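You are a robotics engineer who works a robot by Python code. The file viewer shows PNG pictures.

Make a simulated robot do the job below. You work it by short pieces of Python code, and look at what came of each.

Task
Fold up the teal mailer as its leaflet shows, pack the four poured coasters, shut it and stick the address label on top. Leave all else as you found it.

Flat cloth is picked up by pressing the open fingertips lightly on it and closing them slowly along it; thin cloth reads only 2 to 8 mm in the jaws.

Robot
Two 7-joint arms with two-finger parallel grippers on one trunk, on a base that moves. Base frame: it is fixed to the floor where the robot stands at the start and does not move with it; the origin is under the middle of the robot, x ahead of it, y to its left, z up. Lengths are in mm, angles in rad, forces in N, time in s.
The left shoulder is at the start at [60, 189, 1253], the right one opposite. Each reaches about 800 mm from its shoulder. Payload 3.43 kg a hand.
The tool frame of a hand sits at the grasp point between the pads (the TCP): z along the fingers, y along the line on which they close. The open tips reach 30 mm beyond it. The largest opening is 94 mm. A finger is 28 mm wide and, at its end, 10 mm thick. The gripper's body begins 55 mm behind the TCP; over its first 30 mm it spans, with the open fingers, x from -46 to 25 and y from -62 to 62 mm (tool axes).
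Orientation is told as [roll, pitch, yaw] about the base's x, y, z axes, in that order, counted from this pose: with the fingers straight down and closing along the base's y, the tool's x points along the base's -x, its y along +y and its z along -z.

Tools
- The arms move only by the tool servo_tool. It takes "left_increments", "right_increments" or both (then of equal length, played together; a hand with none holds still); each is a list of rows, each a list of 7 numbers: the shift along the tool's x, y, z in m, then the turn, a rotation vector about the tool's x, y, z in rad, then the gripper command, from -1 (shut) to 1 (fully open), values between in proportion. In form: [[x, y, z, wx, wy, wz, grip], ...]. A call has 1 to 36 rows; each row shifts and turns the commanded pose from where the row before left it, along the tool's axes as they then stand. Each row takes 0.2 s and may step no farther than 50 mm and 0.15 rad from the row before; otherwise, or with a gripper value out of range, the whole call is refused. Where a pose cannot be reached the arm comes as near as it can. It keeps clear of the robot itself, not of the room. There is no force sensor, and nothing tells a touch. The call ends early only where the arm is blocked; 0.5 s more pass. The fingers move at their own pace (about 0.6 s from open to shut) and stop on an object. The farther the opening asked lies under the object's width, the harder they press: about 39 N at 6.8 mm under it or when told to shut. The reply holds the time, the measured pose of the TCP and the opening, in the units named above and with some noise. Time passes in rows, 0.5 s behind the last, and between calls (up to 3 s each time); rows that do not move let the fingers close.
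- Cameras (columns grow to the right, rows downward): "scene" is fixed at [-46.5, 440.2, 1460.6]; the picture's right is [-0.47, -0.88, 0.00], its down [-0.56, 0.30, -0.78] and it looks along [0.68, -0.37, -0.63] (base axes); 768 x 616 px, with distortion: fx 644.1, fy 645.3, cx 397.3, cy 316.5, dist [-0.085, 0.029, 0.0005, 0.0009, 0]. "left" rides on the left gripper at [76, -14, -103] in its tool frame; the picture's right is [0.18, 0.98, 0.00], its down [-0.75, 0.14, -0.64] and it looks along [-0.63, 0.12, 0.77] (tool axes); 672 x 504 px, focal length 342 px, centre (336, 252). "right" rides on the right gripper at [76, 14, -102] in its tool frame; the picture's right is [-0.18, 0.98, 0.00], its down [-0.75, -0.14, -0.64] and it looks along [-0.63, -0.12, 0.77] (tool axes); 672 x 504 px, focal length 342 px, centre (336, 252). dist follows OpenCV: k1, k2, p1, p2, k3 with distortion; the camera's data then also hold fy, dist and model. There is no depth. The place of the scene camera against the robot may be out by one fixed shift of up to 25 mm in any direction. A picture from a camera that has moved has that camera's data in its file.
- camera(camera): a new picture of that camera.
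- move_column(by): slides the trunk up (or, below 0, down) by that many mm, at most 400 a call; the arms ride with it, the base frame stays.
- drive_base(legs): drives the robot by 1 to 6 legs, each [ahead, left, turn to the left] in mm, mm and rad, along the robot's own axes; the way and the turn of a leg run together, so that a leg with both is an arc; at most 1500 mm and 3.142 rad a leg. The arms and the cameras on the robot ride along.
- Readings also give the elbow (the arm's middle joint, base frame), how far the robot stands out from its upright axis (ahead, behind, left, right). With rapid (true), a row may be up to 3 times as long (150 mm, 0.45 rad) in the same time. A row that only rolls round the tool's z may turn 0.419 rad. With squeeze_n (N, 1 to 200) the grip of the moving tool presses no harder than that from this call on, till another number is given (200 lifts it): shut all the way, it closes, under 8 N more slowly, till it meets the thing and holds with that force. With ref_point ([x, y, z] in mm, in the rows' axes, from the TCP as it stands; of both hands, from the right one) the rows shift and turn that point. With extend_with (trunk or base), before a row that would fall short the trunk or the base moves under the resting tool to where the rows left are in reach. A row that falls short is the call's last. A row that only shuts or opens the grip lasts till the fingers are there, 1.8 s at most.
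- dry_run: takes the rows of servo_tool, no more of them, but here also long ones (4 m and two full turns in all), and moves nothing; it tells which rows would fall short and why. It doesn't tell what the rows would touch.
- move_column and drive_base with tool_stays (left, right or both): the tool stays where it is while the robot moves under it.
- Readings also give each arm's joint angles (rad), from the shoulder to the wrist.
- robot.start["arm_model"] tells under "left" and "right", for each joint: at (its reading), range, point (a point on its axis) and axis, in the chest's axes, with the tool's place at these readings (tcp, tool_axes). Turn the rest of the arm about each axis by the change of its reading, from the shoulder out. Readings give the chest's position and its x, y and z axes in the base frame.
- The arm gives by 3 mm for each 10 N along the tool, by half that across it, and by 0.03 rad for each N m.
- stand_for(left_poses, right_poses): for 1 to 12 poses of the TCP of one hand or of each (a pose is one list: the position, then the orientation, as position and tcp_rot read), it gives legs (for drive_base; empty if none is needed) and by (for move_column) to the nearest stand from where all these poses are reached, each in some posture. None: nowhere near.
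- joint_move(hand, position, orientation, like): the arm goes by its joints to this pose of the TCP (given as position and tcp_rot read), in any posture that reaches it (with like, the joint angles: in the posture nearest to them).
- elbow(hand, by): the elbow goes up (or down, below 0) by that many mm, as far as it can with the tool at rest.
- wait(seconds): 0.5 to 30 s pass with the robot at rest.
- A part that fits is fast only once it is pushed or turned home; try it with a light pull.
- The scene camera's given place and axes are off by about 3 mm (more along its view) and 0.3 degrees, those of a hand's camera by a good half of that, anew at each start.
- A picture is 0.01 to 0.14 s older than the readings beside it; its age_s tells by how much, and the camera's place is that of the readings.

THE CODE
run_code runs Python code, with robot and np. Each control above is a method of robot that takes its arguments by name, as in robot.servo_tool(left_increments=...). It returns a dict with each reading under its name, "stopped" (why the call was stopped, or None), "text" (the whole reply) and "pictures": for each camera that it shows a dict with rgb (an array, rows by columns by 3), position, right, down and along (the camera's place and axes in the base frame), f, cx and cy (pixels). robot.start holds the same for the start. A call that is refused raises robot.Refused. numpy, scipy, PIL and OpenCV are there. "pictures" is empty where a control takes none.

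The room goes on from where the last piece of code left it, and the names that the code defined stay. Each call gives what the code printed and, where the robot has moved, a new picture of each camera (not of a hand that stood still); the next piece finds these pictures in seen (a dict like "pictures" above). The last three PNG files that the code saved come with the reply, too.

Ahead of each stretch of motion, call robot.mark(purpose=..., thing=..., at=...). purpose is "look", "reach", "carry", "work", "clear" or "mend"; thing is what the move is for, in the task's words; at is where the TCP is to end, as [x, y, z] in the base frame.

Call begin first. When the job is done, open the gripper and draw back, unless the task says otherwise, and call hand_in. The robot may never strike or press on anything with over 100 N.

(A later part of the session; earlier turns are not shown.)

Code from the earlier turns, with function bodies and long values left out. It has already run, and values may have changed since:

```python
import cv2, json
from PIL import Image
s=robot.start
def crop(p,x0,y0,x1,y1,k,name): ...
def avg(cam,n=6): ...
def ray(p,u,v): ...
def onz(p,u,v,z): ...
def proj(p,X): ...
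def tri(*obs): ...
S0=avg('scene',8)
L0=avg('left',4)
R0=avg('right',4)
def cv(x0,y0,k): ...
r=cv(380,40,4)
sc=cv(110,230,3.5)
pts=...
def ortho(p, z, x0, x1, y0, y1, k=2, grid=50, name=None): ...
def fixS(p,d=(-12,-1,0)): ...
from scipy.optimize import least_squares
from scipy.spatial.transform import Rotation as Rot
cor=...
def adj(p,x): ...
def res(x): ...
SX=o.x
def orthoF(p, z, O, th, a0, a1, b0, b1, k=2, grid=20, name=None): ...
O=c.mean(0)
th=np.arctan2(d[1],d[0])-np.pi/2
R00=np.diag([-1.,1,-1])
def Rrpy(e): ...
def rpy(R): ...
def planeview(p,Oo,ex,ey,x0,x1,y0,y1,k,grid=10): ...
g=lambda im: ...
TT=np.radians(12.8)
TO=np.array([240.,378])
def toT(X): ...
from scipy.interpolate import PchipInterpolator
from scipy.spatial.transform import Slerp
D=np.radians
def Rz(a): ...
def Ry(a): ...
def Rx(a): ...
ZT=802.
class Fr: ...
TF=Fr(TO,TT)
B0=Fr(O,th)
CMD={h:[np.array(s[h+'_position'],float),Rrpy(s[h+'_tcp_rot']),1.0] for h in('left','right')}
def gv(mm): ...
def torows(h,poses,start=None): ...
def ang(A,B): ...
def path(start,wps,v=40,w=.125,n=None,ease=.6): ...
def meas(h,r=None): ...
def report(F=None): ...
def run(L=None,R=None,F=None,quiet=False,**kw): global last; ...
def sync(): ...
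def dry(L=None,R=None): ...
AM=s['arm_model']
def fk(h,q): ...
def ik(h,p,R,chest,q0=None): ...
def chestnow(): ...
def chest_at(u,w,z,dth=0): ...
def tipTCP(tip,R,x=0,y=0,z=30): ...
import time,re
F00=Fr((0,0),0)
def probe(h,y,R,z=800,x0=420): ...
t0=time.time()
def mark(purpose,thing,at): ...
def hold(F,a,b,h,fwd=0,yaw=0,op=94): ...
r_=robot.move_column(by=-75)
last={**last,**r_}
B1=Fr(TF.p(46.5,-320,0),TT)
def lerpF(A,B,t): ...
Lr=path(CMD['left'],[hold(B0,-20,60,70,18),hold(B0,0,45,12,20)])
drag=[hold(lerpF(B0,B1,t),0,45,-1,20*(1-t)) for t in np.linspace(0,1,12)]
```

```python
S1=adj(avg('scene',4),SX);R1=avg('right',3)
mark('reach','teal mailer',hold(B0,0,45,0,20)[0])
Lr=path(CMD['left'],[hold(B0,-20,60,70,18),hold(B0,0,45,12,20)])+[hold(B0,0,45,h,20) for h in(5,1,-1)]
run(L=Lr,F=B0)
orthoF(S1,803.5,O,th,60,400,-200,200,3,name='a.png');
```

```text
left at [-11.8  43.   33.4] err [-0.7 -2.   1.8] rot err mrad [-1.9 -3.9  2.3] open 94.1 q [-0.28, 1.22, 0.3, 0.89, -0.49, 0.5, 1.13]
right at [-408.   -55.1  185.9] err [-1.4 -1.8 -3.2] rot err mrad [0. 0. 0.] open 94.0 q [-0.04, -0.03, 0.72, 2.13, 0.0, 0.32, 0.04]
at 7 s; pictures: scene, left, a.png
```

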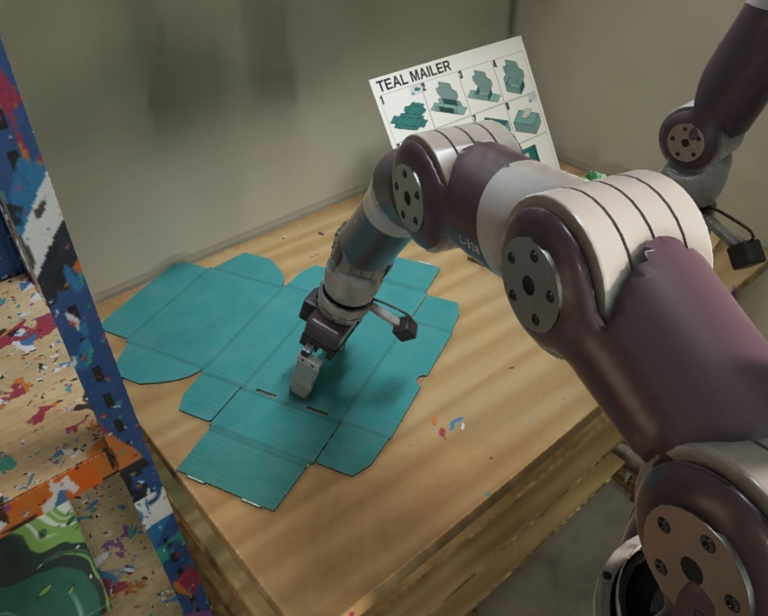

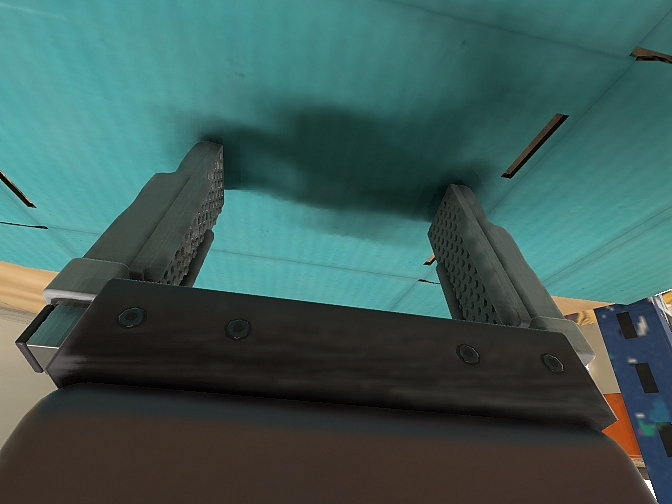

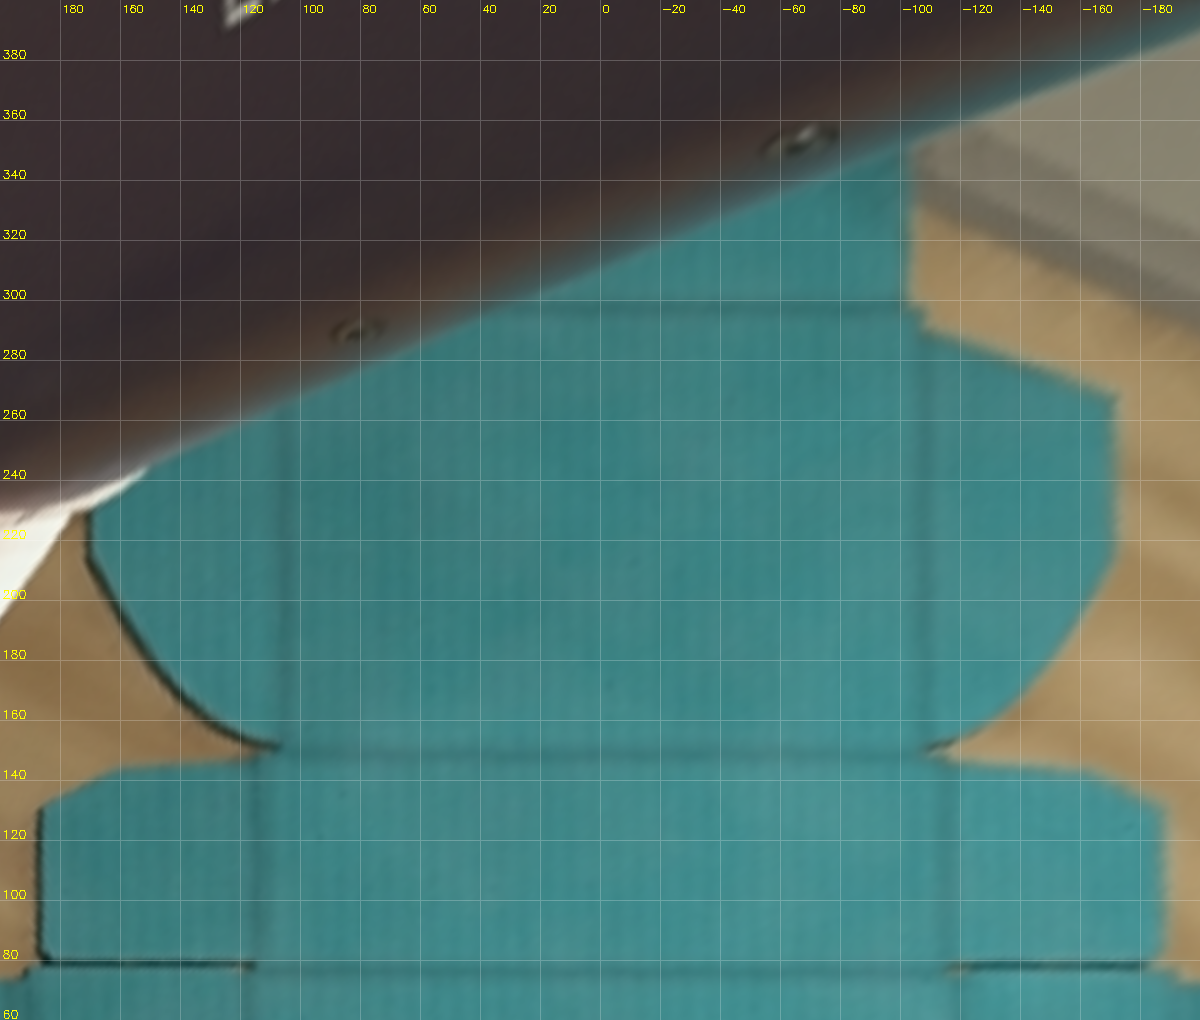

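```python
CMD['right'][0]=meas('right')[0]
def ease(n,e=.6):
    wt=np.ones(n)
    if n>=3: wt[0]=wt[-1]=1-e
    if n>=7: wt[1]=wt[-2]=1-e/3
    return np.cumsum(wt)/wt.sum()
drag=[hold(lerpF(B0,B1,t),0,45,-1,20*(1-t)) for t in ease(16)]
Rf=B1.rot(90,10,10)
pre=(tipTCP(B1.p(-158,-85,45),Rf,y=47),Rf,1.)
Rr=path(CMD['right'],[pre],n=16)
r_=dry(L=drag,R=Rr)
if 'every row' in r_['text']:
    mark('carry','teal mailer',drag[-1][0])
    run(L=drag,R=Rr,F=B1)
    S2=adj(avg('scene',4),SX);orthoF(S2,803.5,B1.o,B1.th,-180,400,-290,290,2.2,name='a.png')
```

```text
right hand would fall short: row 12, 13, 15 (row 12: joint 2, 7 at its end (1 is at the shoulder); short by 6.0 mm and 0.052 rad; another posture of the arm reaches the last pose; with extend_with the robot looks for a place from which the rows are in reach)
at 7 s; pictures: scene
```

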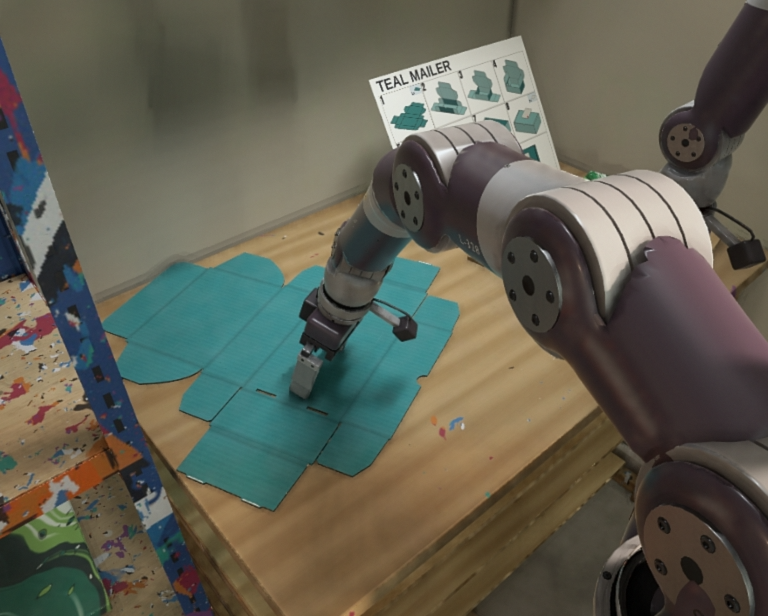

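```python
def track(h,poses,q=None):
    q=np.array(last[h+'_joint angles']) if q is None else q;out=[]
    for p,R,g in poses:
        q,e=ik(h,p,R,chestnow(),q);out.append(np.r_[q,e])
    return np.array(out)
def frontarc(F,phi,b=-85,fwd=10,op=94,e=12,H=73.5,inset=0,yaw=90,left=0):
    R=F.rot(yaw,fwd,left);f=D(phi);t=D(fwd)
    if phi<90-fwd: tip=np.array([-76-(H-inset)*np.cos(f),(H-inset)*np.sin(f)])+e*np.array([np.sin(t),-np.cos(t)])
    else: tip=np.array([-76-(H-e)*np.cos(f),(H-e)*np.sin(f)])
    return (tipTCP(F.p(tip[0],b,tip[1]),R,y=op/2*np.sign(yaw)),R,gv(op))
for fw,yaw in[(0,90),(6,90),(10,90),(6,-90)]:
    Rf=B1.rot(yaw,fw,0)
    pre=(tipTCP(B1.p(-158,-85,45),Rf,y=47*np.sign(yaw)),Rf,1.)
    Rr=path(CMD['right'],[pre],n=16)+[frontarc(B1,p,fwd=fw,yaw=yaw) for p in np.linspace(0,125,12)]
    print(fw,yaw);dry(L=drag,R=Rr);print(np.round(track('right',Rr)[[5,10,15,16,22,27]],2).tolist())
```

```text
0 90
every row is in reach
[[-0.16, 0.06, 0.83, 2.09, 0.03, 0.17, -0.45, 0.0], [-0.31, 0.1, 1.0, 1.99, 0.09, 0.07, -0.89, 0.0], [-0.45, 0.07, 1.22, 1.8, 0.12, 0.05, -1.24, 0.0], [-0.43, 0.35, 1.21, 1.65, -0.08, -0.07, -1.06, 0.0], [-0.36, 0.29, 0.92, 1.82, 0.05, 0.11, -1.26, 0.0], [-0.29, 0.44, 0.83, 1.63, 0.02, 0.25, -1.3, 0.0]]
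6 90
every row is in reach
[[-0.18, 0.03, 0.84, 2.11, -0.16, 0.13, -0.23, 0.0], [-0.35, -0.12, 1.22, 1.91, -0.5, 0.08, -0.26, 0.0], [-0.5, -0.23, 1.51, 1.72, -0.72, 0.07, -0.36, 0.0], [-0.48, 0.0, 1.63, 1.46, -2.24, 0.05, 1.15, 0.03], [-0.39, 0.23, 0.96, 1.89, -2.21, 0.04, 1.03, 0.0], [-0.32, 0.65, 0.4, 2.01, -2.17, 0.03, 0.92, 0.0]]
10 90
every row is in reach
[[-0.2, -0.04, 0.92, 2.09, -0.3, 0.13, -0.08, 0.0], [-0.39, -0.28, 1.37, 1.86, -0.68, 0.11, -0.05, 0.0], [-0.54, -0.28, 1.54, 1.77, -1.9, 0.09, 0.87, 0.0], [-0.52, -0.02, 1.63, 1.52, -2.61, 0.16, 1.55, 0.0], [-0.42, 0.12, 1.08, 1.87, -2.47, 0.1, 1.32, 0.0], [-0.33, 0.44, 0.72, 1.88, -2.4, 0.08, 1.16, 0.0]]
6 -90
right hand would fall short: row 25, 26, 27, 28 (row 25: the arm would meet the other arm; short by 15.0 mm and 0.0 rad; another posture of the arm reaches the last pose; with extend_with the robot looks for a place from which the rows are in reach)
[[-0.15, 0.05, 0.81, 2.14, 0.2, 0.1, 0.51, 0.0], [-0.32, -0.04, 1.12, 1.98, 0.6, -0.0, 0.83, 0.0], [-0.5, -0.08, 1.35, 1.82, 0.9, -0.06, 1.17, 0.0], [-0.48, 0.0, 1.62, 1.46, 0.86, -0.06, 1.19, 0.0], [-0.39, 0.23, 0.96, 1.89, 0.89, -0.04, 1.07, 0.0], [-0.32, 0.65, 0.4, 2.02, 0.94, -0.03, 0.95, 0.0]]
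at 7 s; pictures: scene
```

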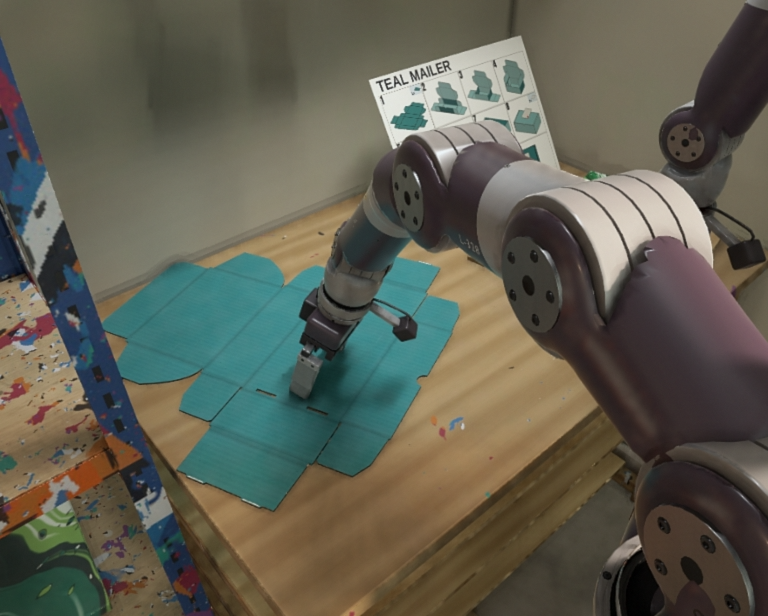

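```python
Rf=B1.rot(90,10,4)
pre=(tipTCP(B1.p(-156,-85,40),Rf,y=47),Rf,1.)
Rr=path(CMD['right'],[pre],n=16)
r_=dry(L=drag,R=Rr+[frontarc(B1,p,left=4) for p in np.linspace(0,125,12)])
if 'every row' in r_['text']:
    mark('carry','teal mailer',drag[-1][0])
    run(L=drag,R=Rr,F=B1)
    S2=adj(avg('scene',4),SX);orthoF(S2,803.5,B1.o,B1.th,-180,400,-290,290,2.2,name='a.png')
```

```text
every row is in reach
left at [ 3.6 43.6 30.8] err [ 3.6 -1.4  1.8] rot err mrad [ 0.  -4.   1.6] open 94.0 q [-0.46, 0.83, 0.34, 1.86, -0.02, 0.1, 0.48]
right at [-114.3  -86.    78.9] err [0.6 1.7 1.3] rot err mrad [ 0.2  2.5 -1. ] open 94.0 q [-0.5, -0.3, 1.48, 1.86, -2.88, 0.08, 1.81]
at 12 s; pictures: scene, right, left, a.png
```

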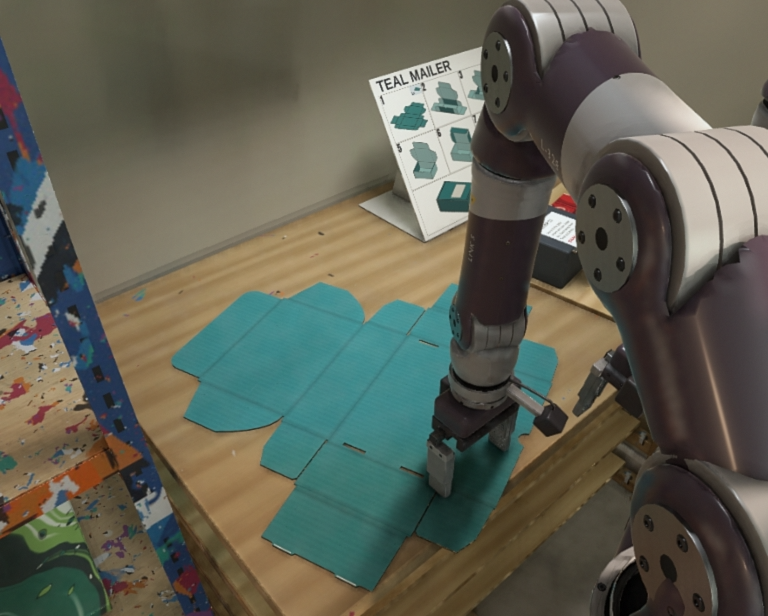

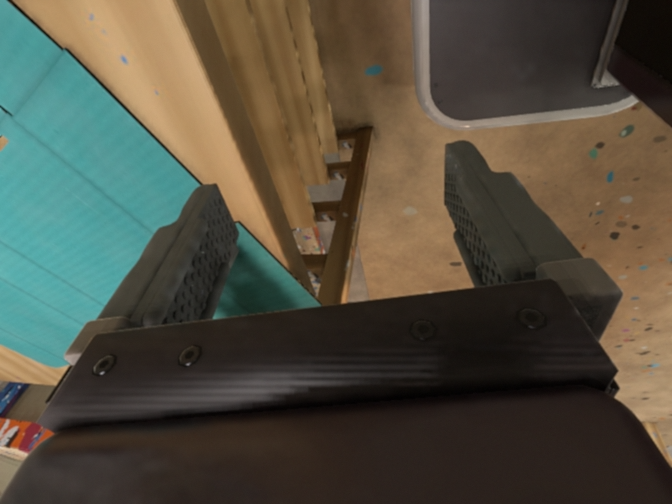

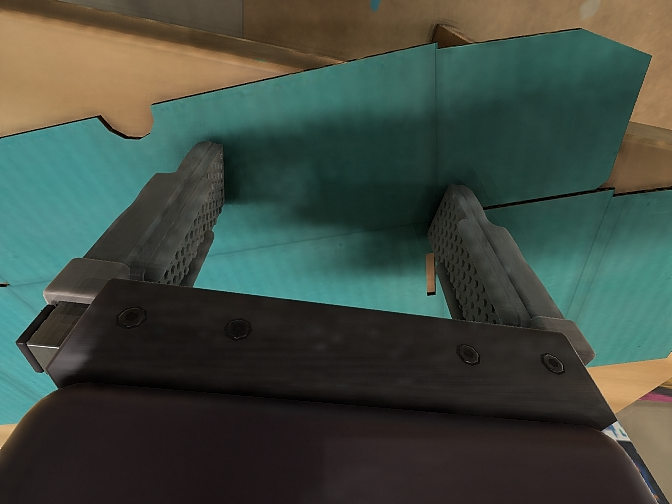

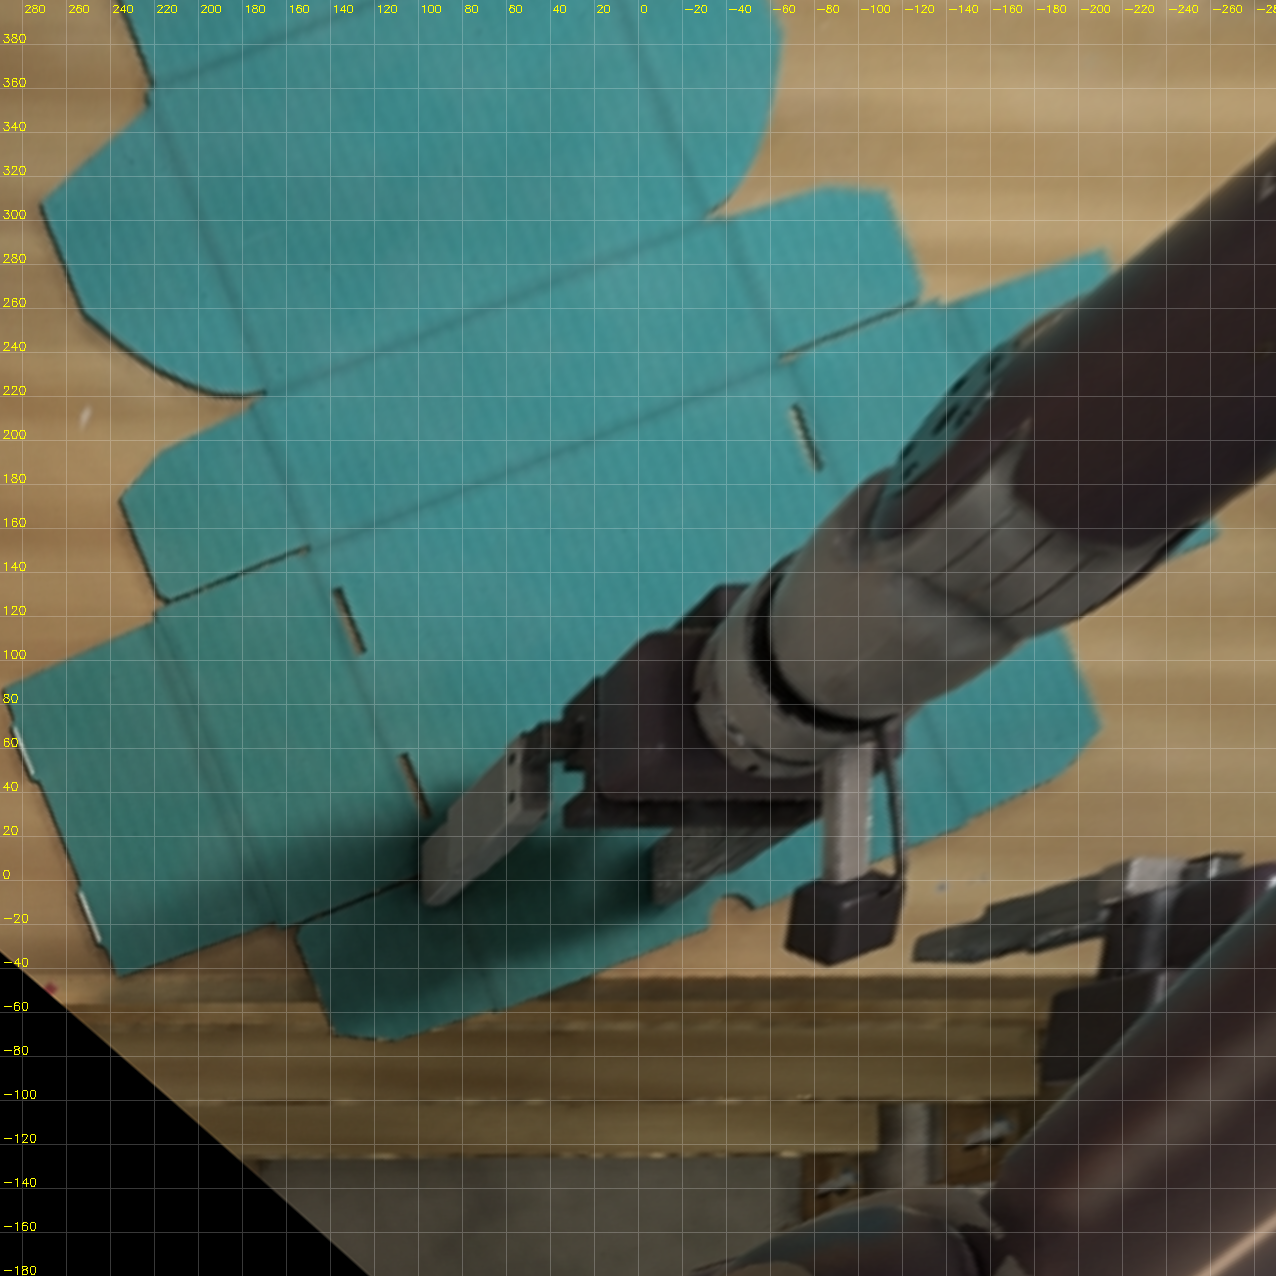

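```python
L2=avg('left',3);R2=avg('right',3)
B2=Fr(B1.p(119,16.5,0),TT+D(21.3))
def mir(h): return h+[(a,-b) for a,b in h[::-1]]
PAN={'floor':mir([(-76,118),(76,118)]),'front':mir([(-149.5,116),(-76,116)]),'back':mir([(76,116),(149,116)]),
'lid':mir([(149,107),(297,107)]),'tuck':mir([(297,104),(354,104),(366,92)])}
for n,sg in(('L',1),('R',-1)):
    m=lambda P:[(a,b*sg) for a,b in P]
    PAN['fe'+n]=m([(-79,116),(-80,188),(-131,188),(-144,163),(-147,116)]);PAN['be'+n]=m([(79,116),(80,188),(131,188),(144,163),(147,116)])
    PAN['out'+n]=m([(-77.5,118),(-77.5,191),(77.5,191),(77.5,118)]);PAN['roll'+n]=m([(-74,191),(-74,198),(74,198),(74,191)])
    PAN['in'+n]=m([(-74,198),(-70.5,269.5),(70.5,269.5),(74,198)])
    PAN['dust'+n]=m([(151,107),(155,122),(168,139),(190,156),(214,171),(268,171),(290,107)])
def hinge(P,pt,ax,deg): return (P-pt)@Rot.from_rotvec(np.array(ax,float)*D(deg)).as_matrix().T+pt
def boxmodel(A,t=1.5):
    g=lambda k:A.get(k,0);o={}
    for k,P in PAN.items():
        P=np.c_[np.array(P,float),np.full(len(P),t)];sg=1 if k[-1]=='L' else -1;sd=k[-1]
        H=lambda P,a,b,ax,key:hinge(P,np.array([a,b,t]),ax,g(key))
        if k[:2] in('fe','be'): P=H(P,0,116*sg,[sg,0,0],k)
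        if k[:4]=='dust': P=H(P,0,107*sg,[sg,0,0],k)
        if k=='tuck': P=H(P,297,0,[0,-1,0],'tuck')
        if k in('tuck','lid') or k[:4]=='dust': P=H(P,149,0,[0,-1,0],'lid')
        if k in('tuck','lid','back') or k[:4]=='dust' or k[:2]=='be': P=H(P,76,0,[0,-1,0],'back')
        if k=='front' or k[:2]=='fe': P=H(P,-76,0,[0,1,0],'front')
        if k[:2]=='in': P=H(P,0,198*sg,[sg,0,0],'in'+sd)
        if k[:2]=='in' or k[:4]=='roll': P=H(P,0,191*sg,[sg,0,0],'roll'+sd)
        if k[:2]=='in' or k[:4]=='roll' or k[:3]=='out': P=H(P,0,118*sg,[sg,0,0],'out'+sd)
        o[k]=P
    return o
def overlay(p,F,A,name=None,k=2,box=None,only=None,gam=1.,pts=None):
    x0,y0,x1,y1=box or(0,0,p['rgb'].shape[1],p['rgb'].shape[0])
    im=cv2.resize(p['rgb'][y0:y1,x0:x1],None,fx=k,fy=k,interpolation=cv2.INTER_CUBIC);im=(255*(im/255.)**gam).astype(np.uint8)
    def px(X): return (proj(p,X)-[x0,y0]+.5)*k-.5
    for n,P in (boxmodel(A).items() if A is not None else[]):
        if only and n not in only: continue
        for a,b in zip(P,np.roll(P,-1,0)):
            X=F.p(a+(b-a)*np.linspace(0,1,max(2,int(np.linalg.norm(b-a)/3)))[:,None]);d=X-np.array(p['position'])
            ok=d@np.array(p['along'])>.55*np.linalg.norm(d,axis=1)
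            for u in px(X)[ok]: cv2.circle(im,(int(round(u[0])),int(round(u[1]))),1,(255,60,60),-1)
    for X in pts or[]:
        u=px(X)[0];cv2.circle(im,(int(round(u[0])),int(round(u[1]))),4,(255,255,0),1)
    if name: Image.fromarray(im).save(name)
    return im
overlay(S2,B2,{},'a.png',3,(160,260,600,600));overlay(L2,B2,{},'b.png',2,gam=.8);overlay(R2,B2,{},'c.png',3,(0,0,400,400));
```

```text
at 12 s; pictures: a.png, b.png, c.png
```

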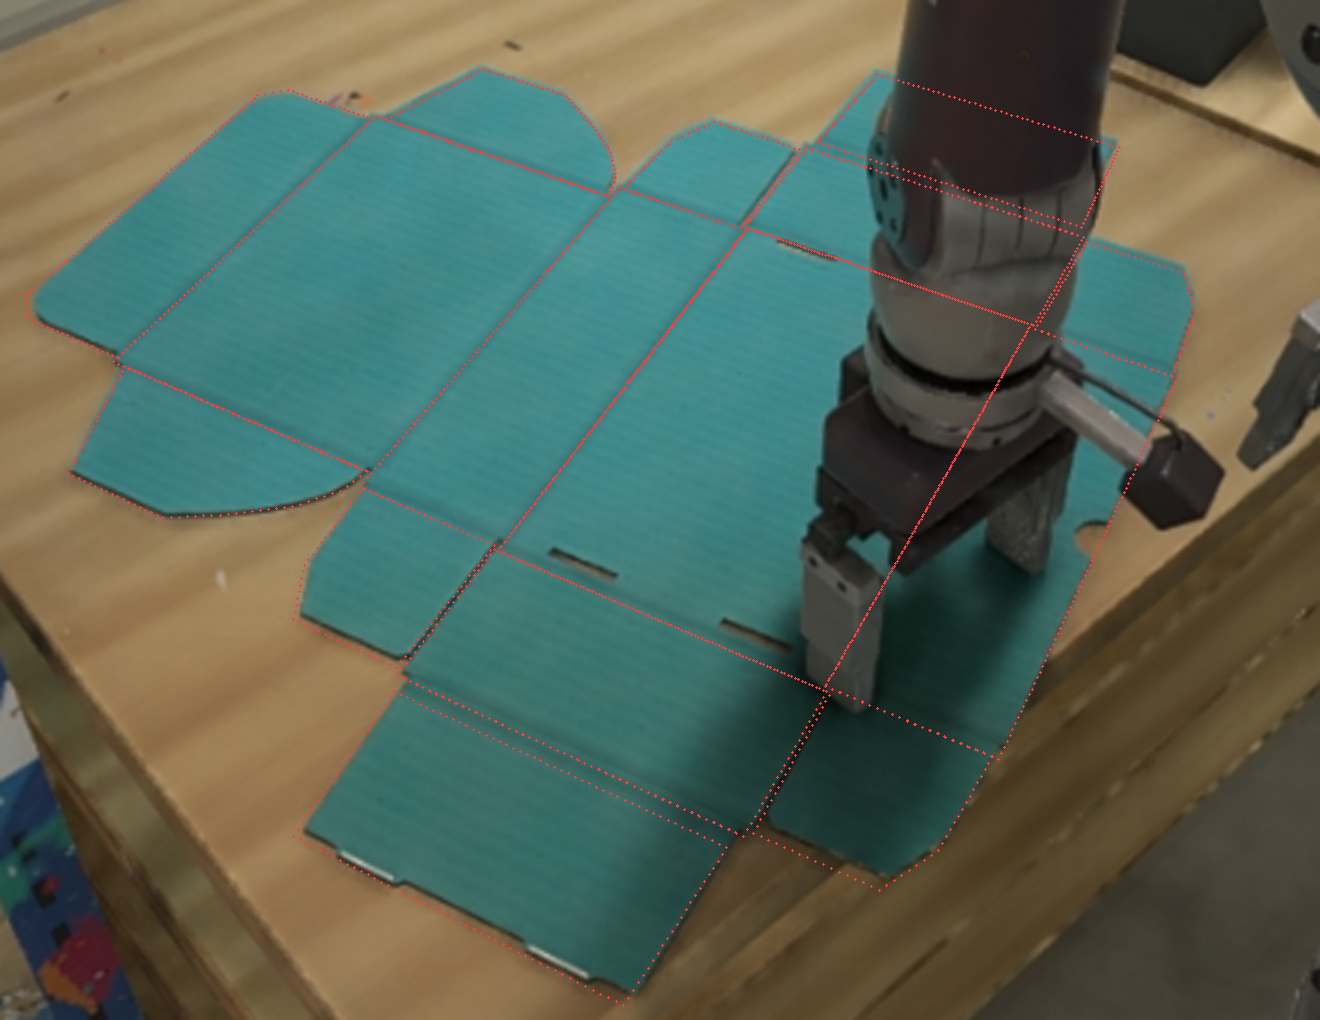

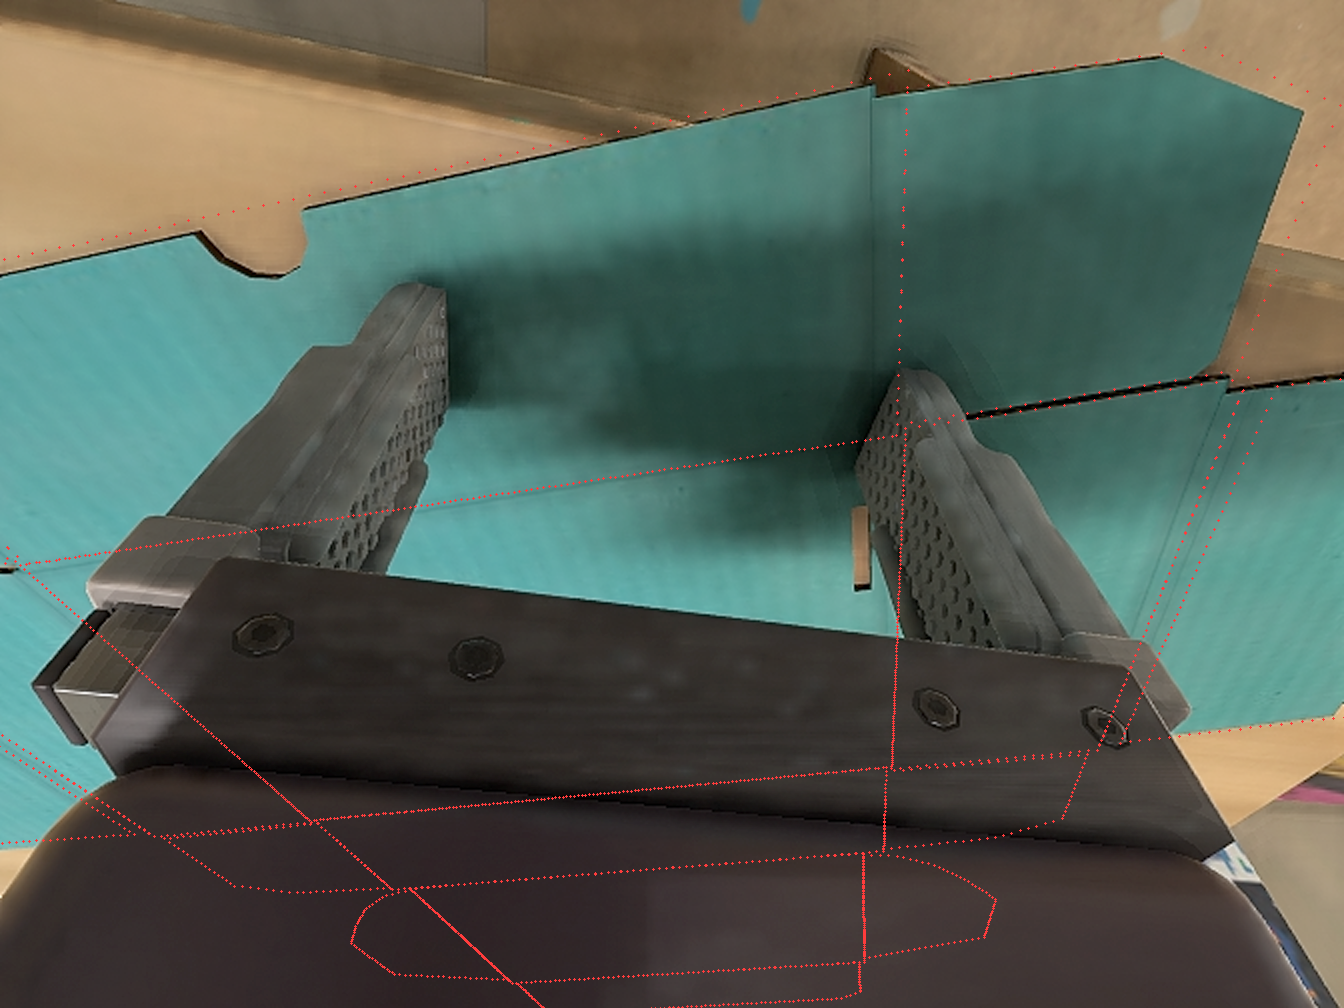

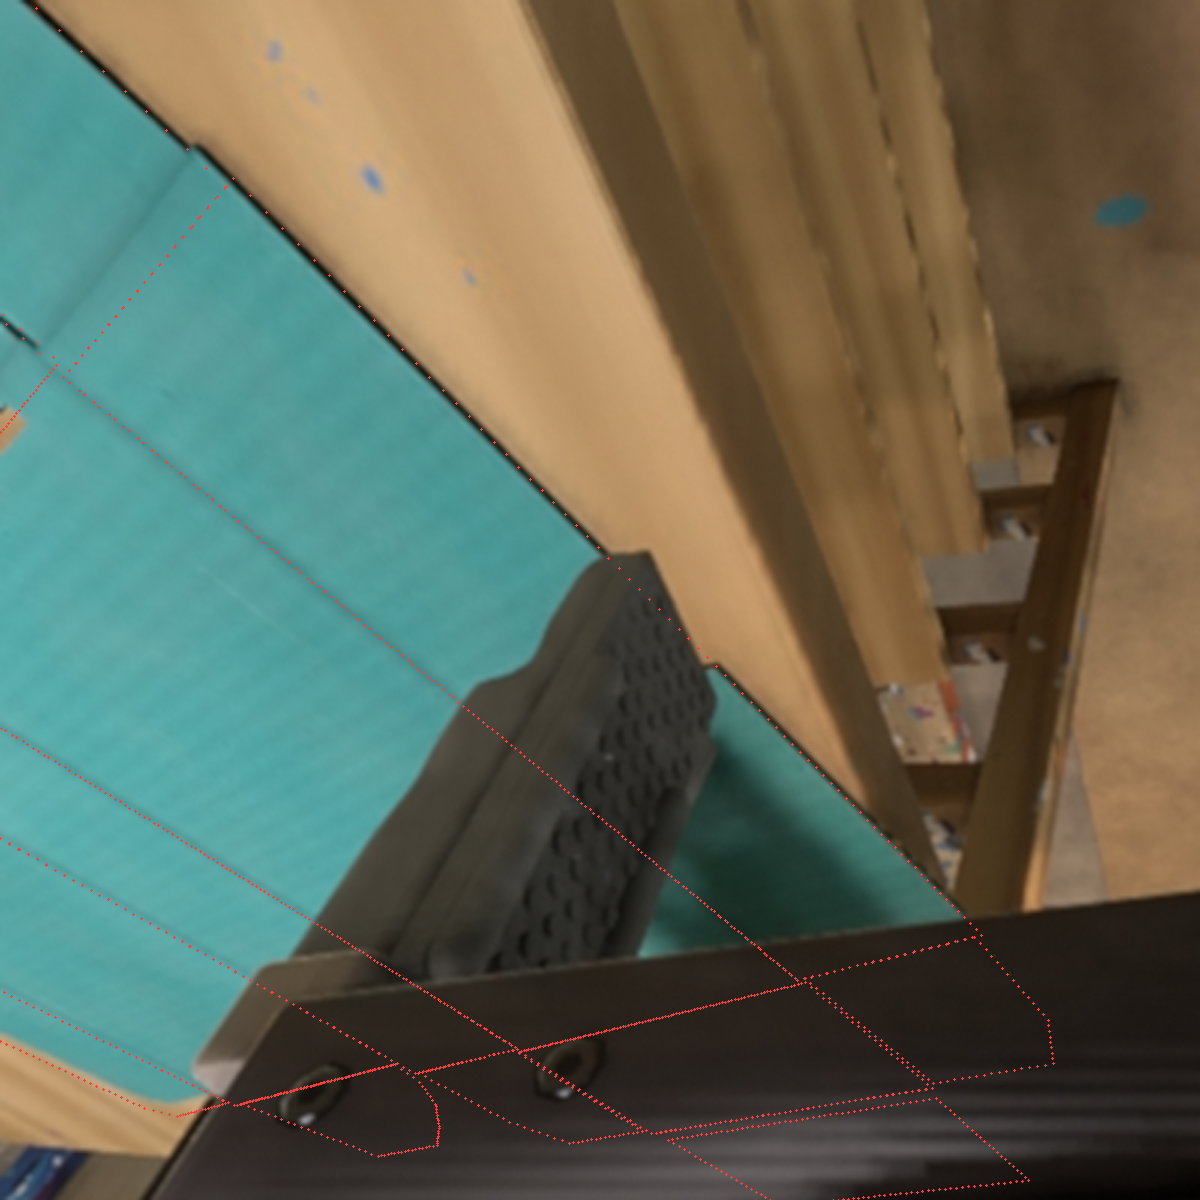

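```python
orthoF(L2,803.5,B2.o,B2.th,-170,-10,-130,230,4,grid=10,name='a.png')
orthoF(R2,803.5,B2.o,B2.th,-200,120,-220,120,4,grid=10,name='b.png')
crop(R1,310,40,672,400,3.5,'c.png')
```

```text
at 12 s; pictures: a.png, b.png, c.png
```

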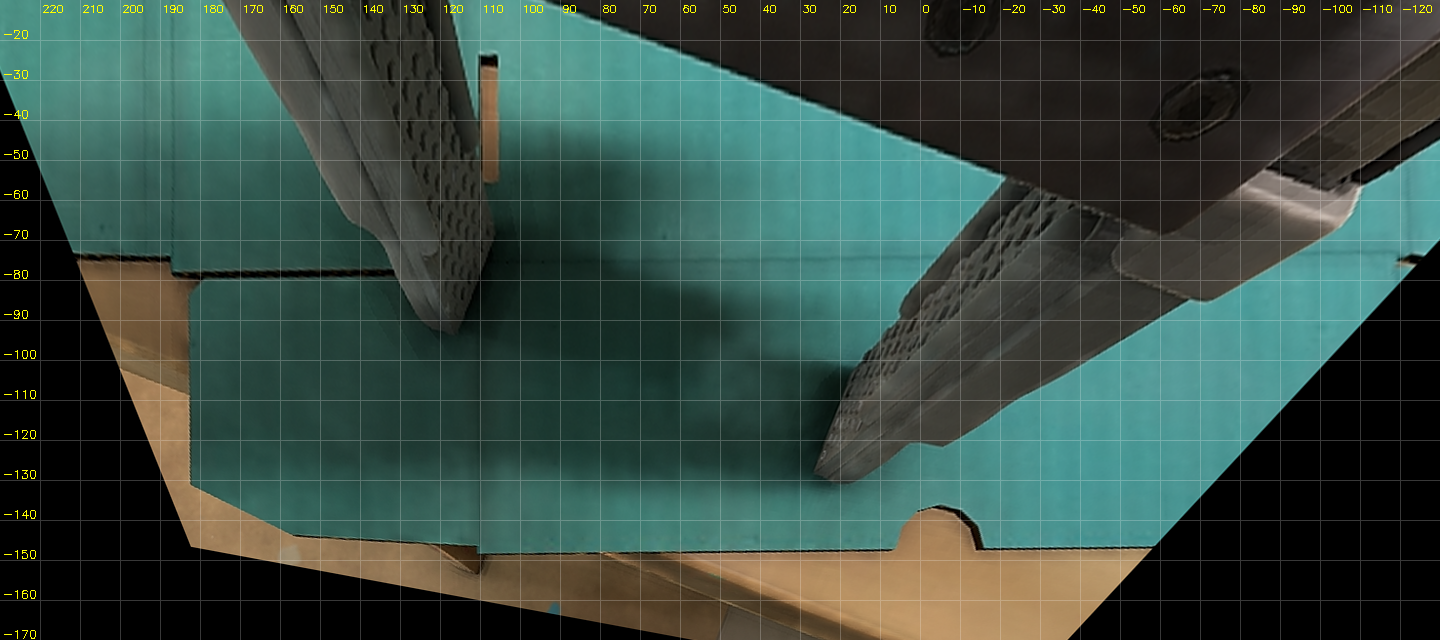

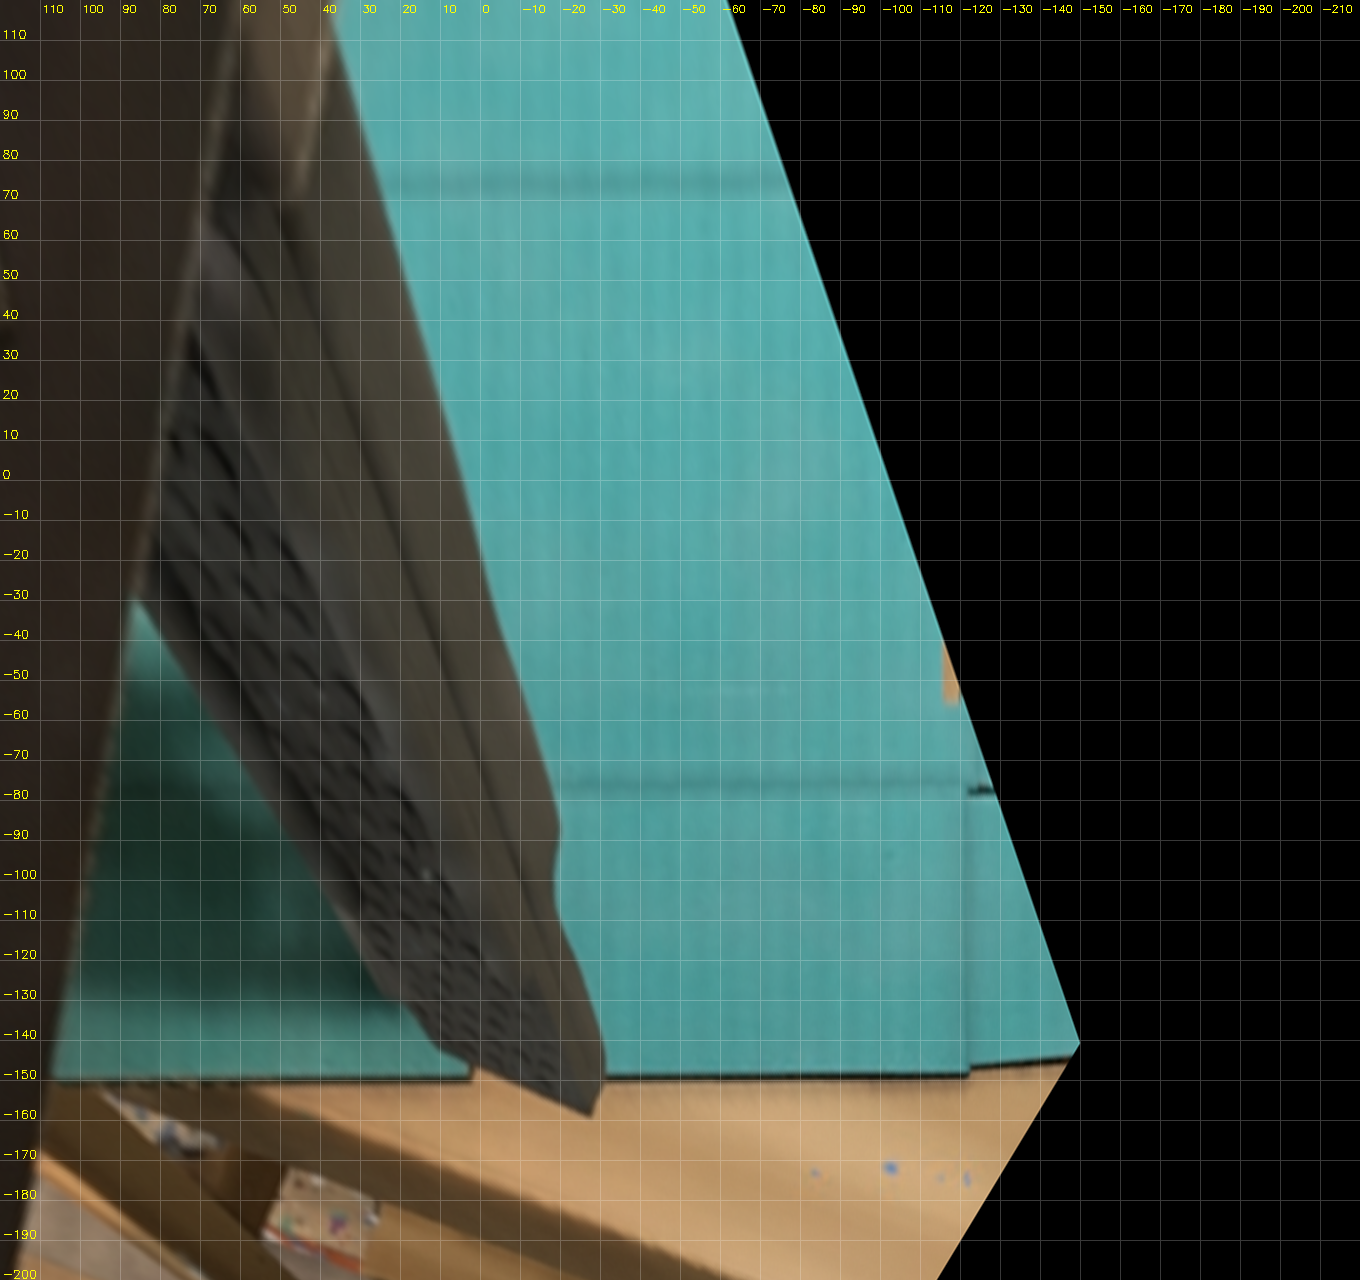

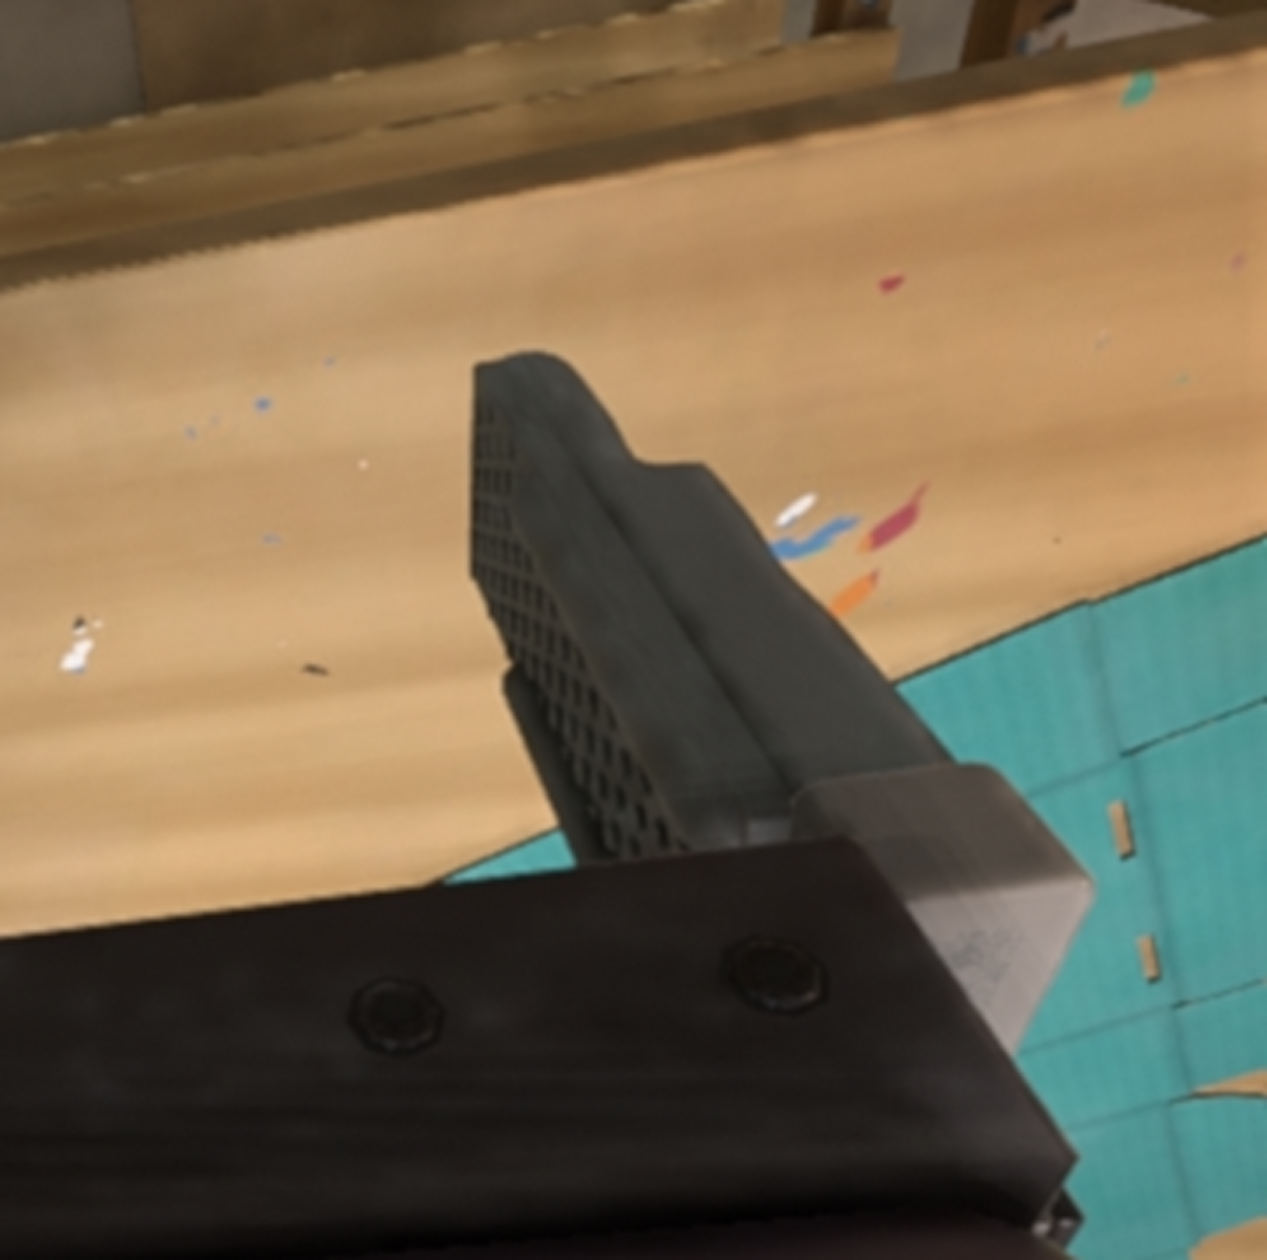

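```python
S2r=dict(S2);[S2r.__setitem__(k,S0[k]) for k in('position','right','down','along')]
r1=cv(310,40,3.5);l2=cv(0,0,2);r2=cv(0,0,3);s2=cv(160,260,3)
# blank features: name -> initial (a,b) for left side, mirrored by sign
FE={'inC':(70.5,269.5),'earTip':(131,188),'earCh':(144,163),'wallC':(149.5,116),'slit':(78,115.5),'notch':(149.5,10.5),'outC':(77.5,191),'dustA':(268,171),'dustB':(214,171)}
OB=[]
def ob(p,cam,pose,name,sa,sb,uv): OB.append((p,cam,pose,name,sa,sb,uv))
for (name,sa,sb),(a,b) in zip([('inC',-1,1),('inC',1,1),('earTip',-1,1),('earCh',-1,1),('wallC',-1,1),('earTip',1,1),('slit',-1,-1),('slit',-1,1),None or('x',0,0),('slit',1,1),('notch',-1,1),('notch',-1,-1)],cor):
    if name!='x': ob(S0,0,0,name,sa,sb,a);ob(L0,1,0,name,sa,sb,b)
ob(R0,2,0,'notch',-1,1,r(843,632));ob(R0,2,0,'notch',-1,-1,r(769,677))
for nm,sa,sb,uv in[('inC',1,-1,(902,68)),('inC',-1,-1,(1157,131)),('earTip',1,-1,(721,122)),('earTip',-1,-1,(1217,256)),('slit',1,-1,(745,226))]: ob(S0,0,0,nm,sa,sb,sc(*uv))
ob(R1,2,0,'wallC',-1,1,r1(1085,599));ob(R1,2,0,'slit',-1,1,r1(1123,753))
for nm,sa,sb,uv in[('notch',-1,1,(304,210)),('notch',-1,-1,(197,235)),('wallC',-1,1,(875,87)),('earCh',-1,1,(1163,58)),('earTip',-1,1,(1302,111)),('outC',-1,1,(1229,379)),('slit',-1,-1,(13,570))]: ob(L2,1,1,nm,sa,sb,l2(*uv))
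for nm,sa,sb,uv in[('wallC',-1,-1,(193,147)),('slit',-1,-1,(38,346)),('notch',-1,1,(712,664))]: ob(R2,2,1,nm,sa,sb,r2(*uv))
for nm,sa,sb,uv in[('inC',1,1,(304,827)),('inC',-1,1,(632,988)),('earTip',1,1,(301,612)),('earTip',-1,1,(884,873)),('earTip',1,-1,(714,120)),('inC',1,-1,(877,70)),('earTip',-1,-1,(1184,263)),('slit',1,1,(499,541)),('slit',1,-1,(741,226)),('dustA',1,1,(70,470)),('dustA',1,-1,(481,66))]: ob(S2r,0,1,nm,sa,sb,s2(*uv))
SP=[[(L0,1,pts['white'][0]),(R0,2,pts['white'][1]),(S0,0,pts['white'][2]),(R1,2,r1(796,510))],
[(L0,1,pts['orange'][0]),(R0,2,pts['orange'][1]),(S0,0,pts['orange'][2])],
[(L0,1,pts['red'][0]),(R0,2,pts['red'][1]),(S0,0,pts['red'][2]),(R1,2,r1(894,526))],
[(R0,2,r(154,650)),(S0,0,(551.3,352.3)),(R1,2,r1(77,656))],
[(R0,2,r(316,367)),(R1,2,r1(263,404)),(R2,2,r2(373,179))],
[(R0,2,r(377,312)),(R1,2,r1(329,361)),(R2,2,r2(469,278))],
[(R0,2,r(248,409)),(R1,2,r1(191,432)),(R2,2,r2(275,52))]]
def adjH(p,x):
    M=np.array([p['right'],p['down'],p['along']]).T
    return adj(p,np.r_[M@x[:3],M@x[3:6]])
names=list(FE)
def unpack(x): return x[:18].reshape(3,6),x[18],x[19],x[20:26].reshape(2,3),x[26:26+2*len(names)].reshape(-1,2),x[26+2*len(names):].reshape(-1,2)
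def res2(x):
    C,zt,t,Bp,Fe,Sp=unpack(x);out=[]
    cam=lambda p,c: adj(p,C[0]) if c==0 else adjH(p,C[c])
    for p,c,k,nm,sa,sb,uv in OB:
        a,b=Fe[names.index(nm)]*[sa,sb];X=np.r_[Bp[k,:2],zt+t]+Rz(Bp[k,2])@[a,b,0]
        out+=list((proj(cam(p,c),X)[0]-uv)/(.8 if c==0 or p in() else 1.))
    for i,o_ in enumerate(SP):
        for p,c,uv in o_: out+=list((proj(cam(p,c),np.r_[Sp[i],zt])[0]-uv)/.7)
    out+=list(C[0,:3]/15)+list(C[0,3:]/.005)+list(C[1:,:3].ravel()/1.8)+list(C[1:,3:].ravel()/.003)+[(t-2.7)/.4,(zt+t-802.9)/.7]+list((Fe-np.array([FE[n] for n in names])).ravel()/5)
    return np.array(out)
x0=np.r_[SX,np.zeros(12),800,2.7,B0.o[:2],B0.th,B2.o[:2],B2.th,np.array([FE[n] for n in names]).ravel(),np.array([onz(o_[0][0],*o_[0][2],801)[:2] for o_ in SP]).ravel()]
o=least_squares(res2,x0,x_scale='jac',loss='soft_l1');C,zt,t_,Bp,Fe,Sp=unpack(o.x)
print(np.c_[C[:,:3],C[:,3:]*1000],zt,t_,Bp[:,:2],np.degrees(Bp[:,2]));print(dict(zip(names,Fe.round(1).tolist())));print('rms',np.sqrt(np.mean(o.fun**2)),np.abs(o.fun).max());print(B2.inv(np.r_[Bp[1,:2],802]),np.degrees(Bp[1,2]-B2.th))
```

```text
[[  1.   -9.7 -17.3   0.6   1.1   1.9]
 [ -1.1   0.1   0.4  -0.5   3.8   1.1]
 [  1.8   1.8  -0.1  -0.4  -0.4  -6.8]] 800.853196724781 2.0274651868881093 [[621.8 184.6]
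 [472.4 117. ]] [37.8 34.7]
{'inC': [70.0, 267.8], 'earTip': [131.1, 186.8], 'earCh': [143.8, 161.7], 'wallC': [148.8, 115.4], 'slit': [78.3, 116.3], 'notch': [148.7, 11.1], 'outC': [77.3, 191.6], 'dustA': [269.5, 170.9], 'dustB': [214.0, 171.0]}
rms 0.5132064492026331 2.279607875483858
[ 2.1 -3.5  0. ] 0.5788861392040356
at 12 s; pictures: none, as the robot has not moved
```

```python
ZT=800.6;TH=2.4;CAL=C.copy()
TF=Fr(TO,TT);B2=Fr(Bp[1,:2],Bp[1,2])
def cal(p,cam): return adj(p,CAL[0]) if cam=='scene' else adjH(p,CAL[1 if cam=='left' else 2])
def shot(cam,n=3): return cal(avg(cam,n),cam)
boxmodel.__defaults__=(TH,)
p,R,g=CMD['left']
Lr=path(CMD['left'],[(p+[0,0,16],R,g),hold(B2,-30,55,25),hold(B2,5,52,9)])
def padpose(F,a,b,h,fwd,yaw=90,op=94,left=0):
    R=F.rot(yaw,fwd,left);return (tipTCP(F.p(a,b,h),R,y=op/2*np.sign(yaw)),R,gv(op))
Rr=path(CMD['right'],[padpose(B2,-165,-78,35,2),padpose(B2,-154,-78,8,2)],n=len(Lr)+2)
arc=[frontarc(B2,p_,b=-78,fwd=2+min(p_,30)/3,e=2) for p_ in np.linspace(0,125,12)]
r_=dry(L=Lr,R=Rr+arc)
print(len(Lr))
```

```text
right hand would fall short: row 6, 18, 19 (row 6: joint 5 at its end (1 is at the shoulder); short by 8.0 mm and 0.035 rad; another posture of the arm reaches the last pose; with extend_with the robot looks for a place from which the rows are in reach)
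6
at 12 s; pictures: scene
```

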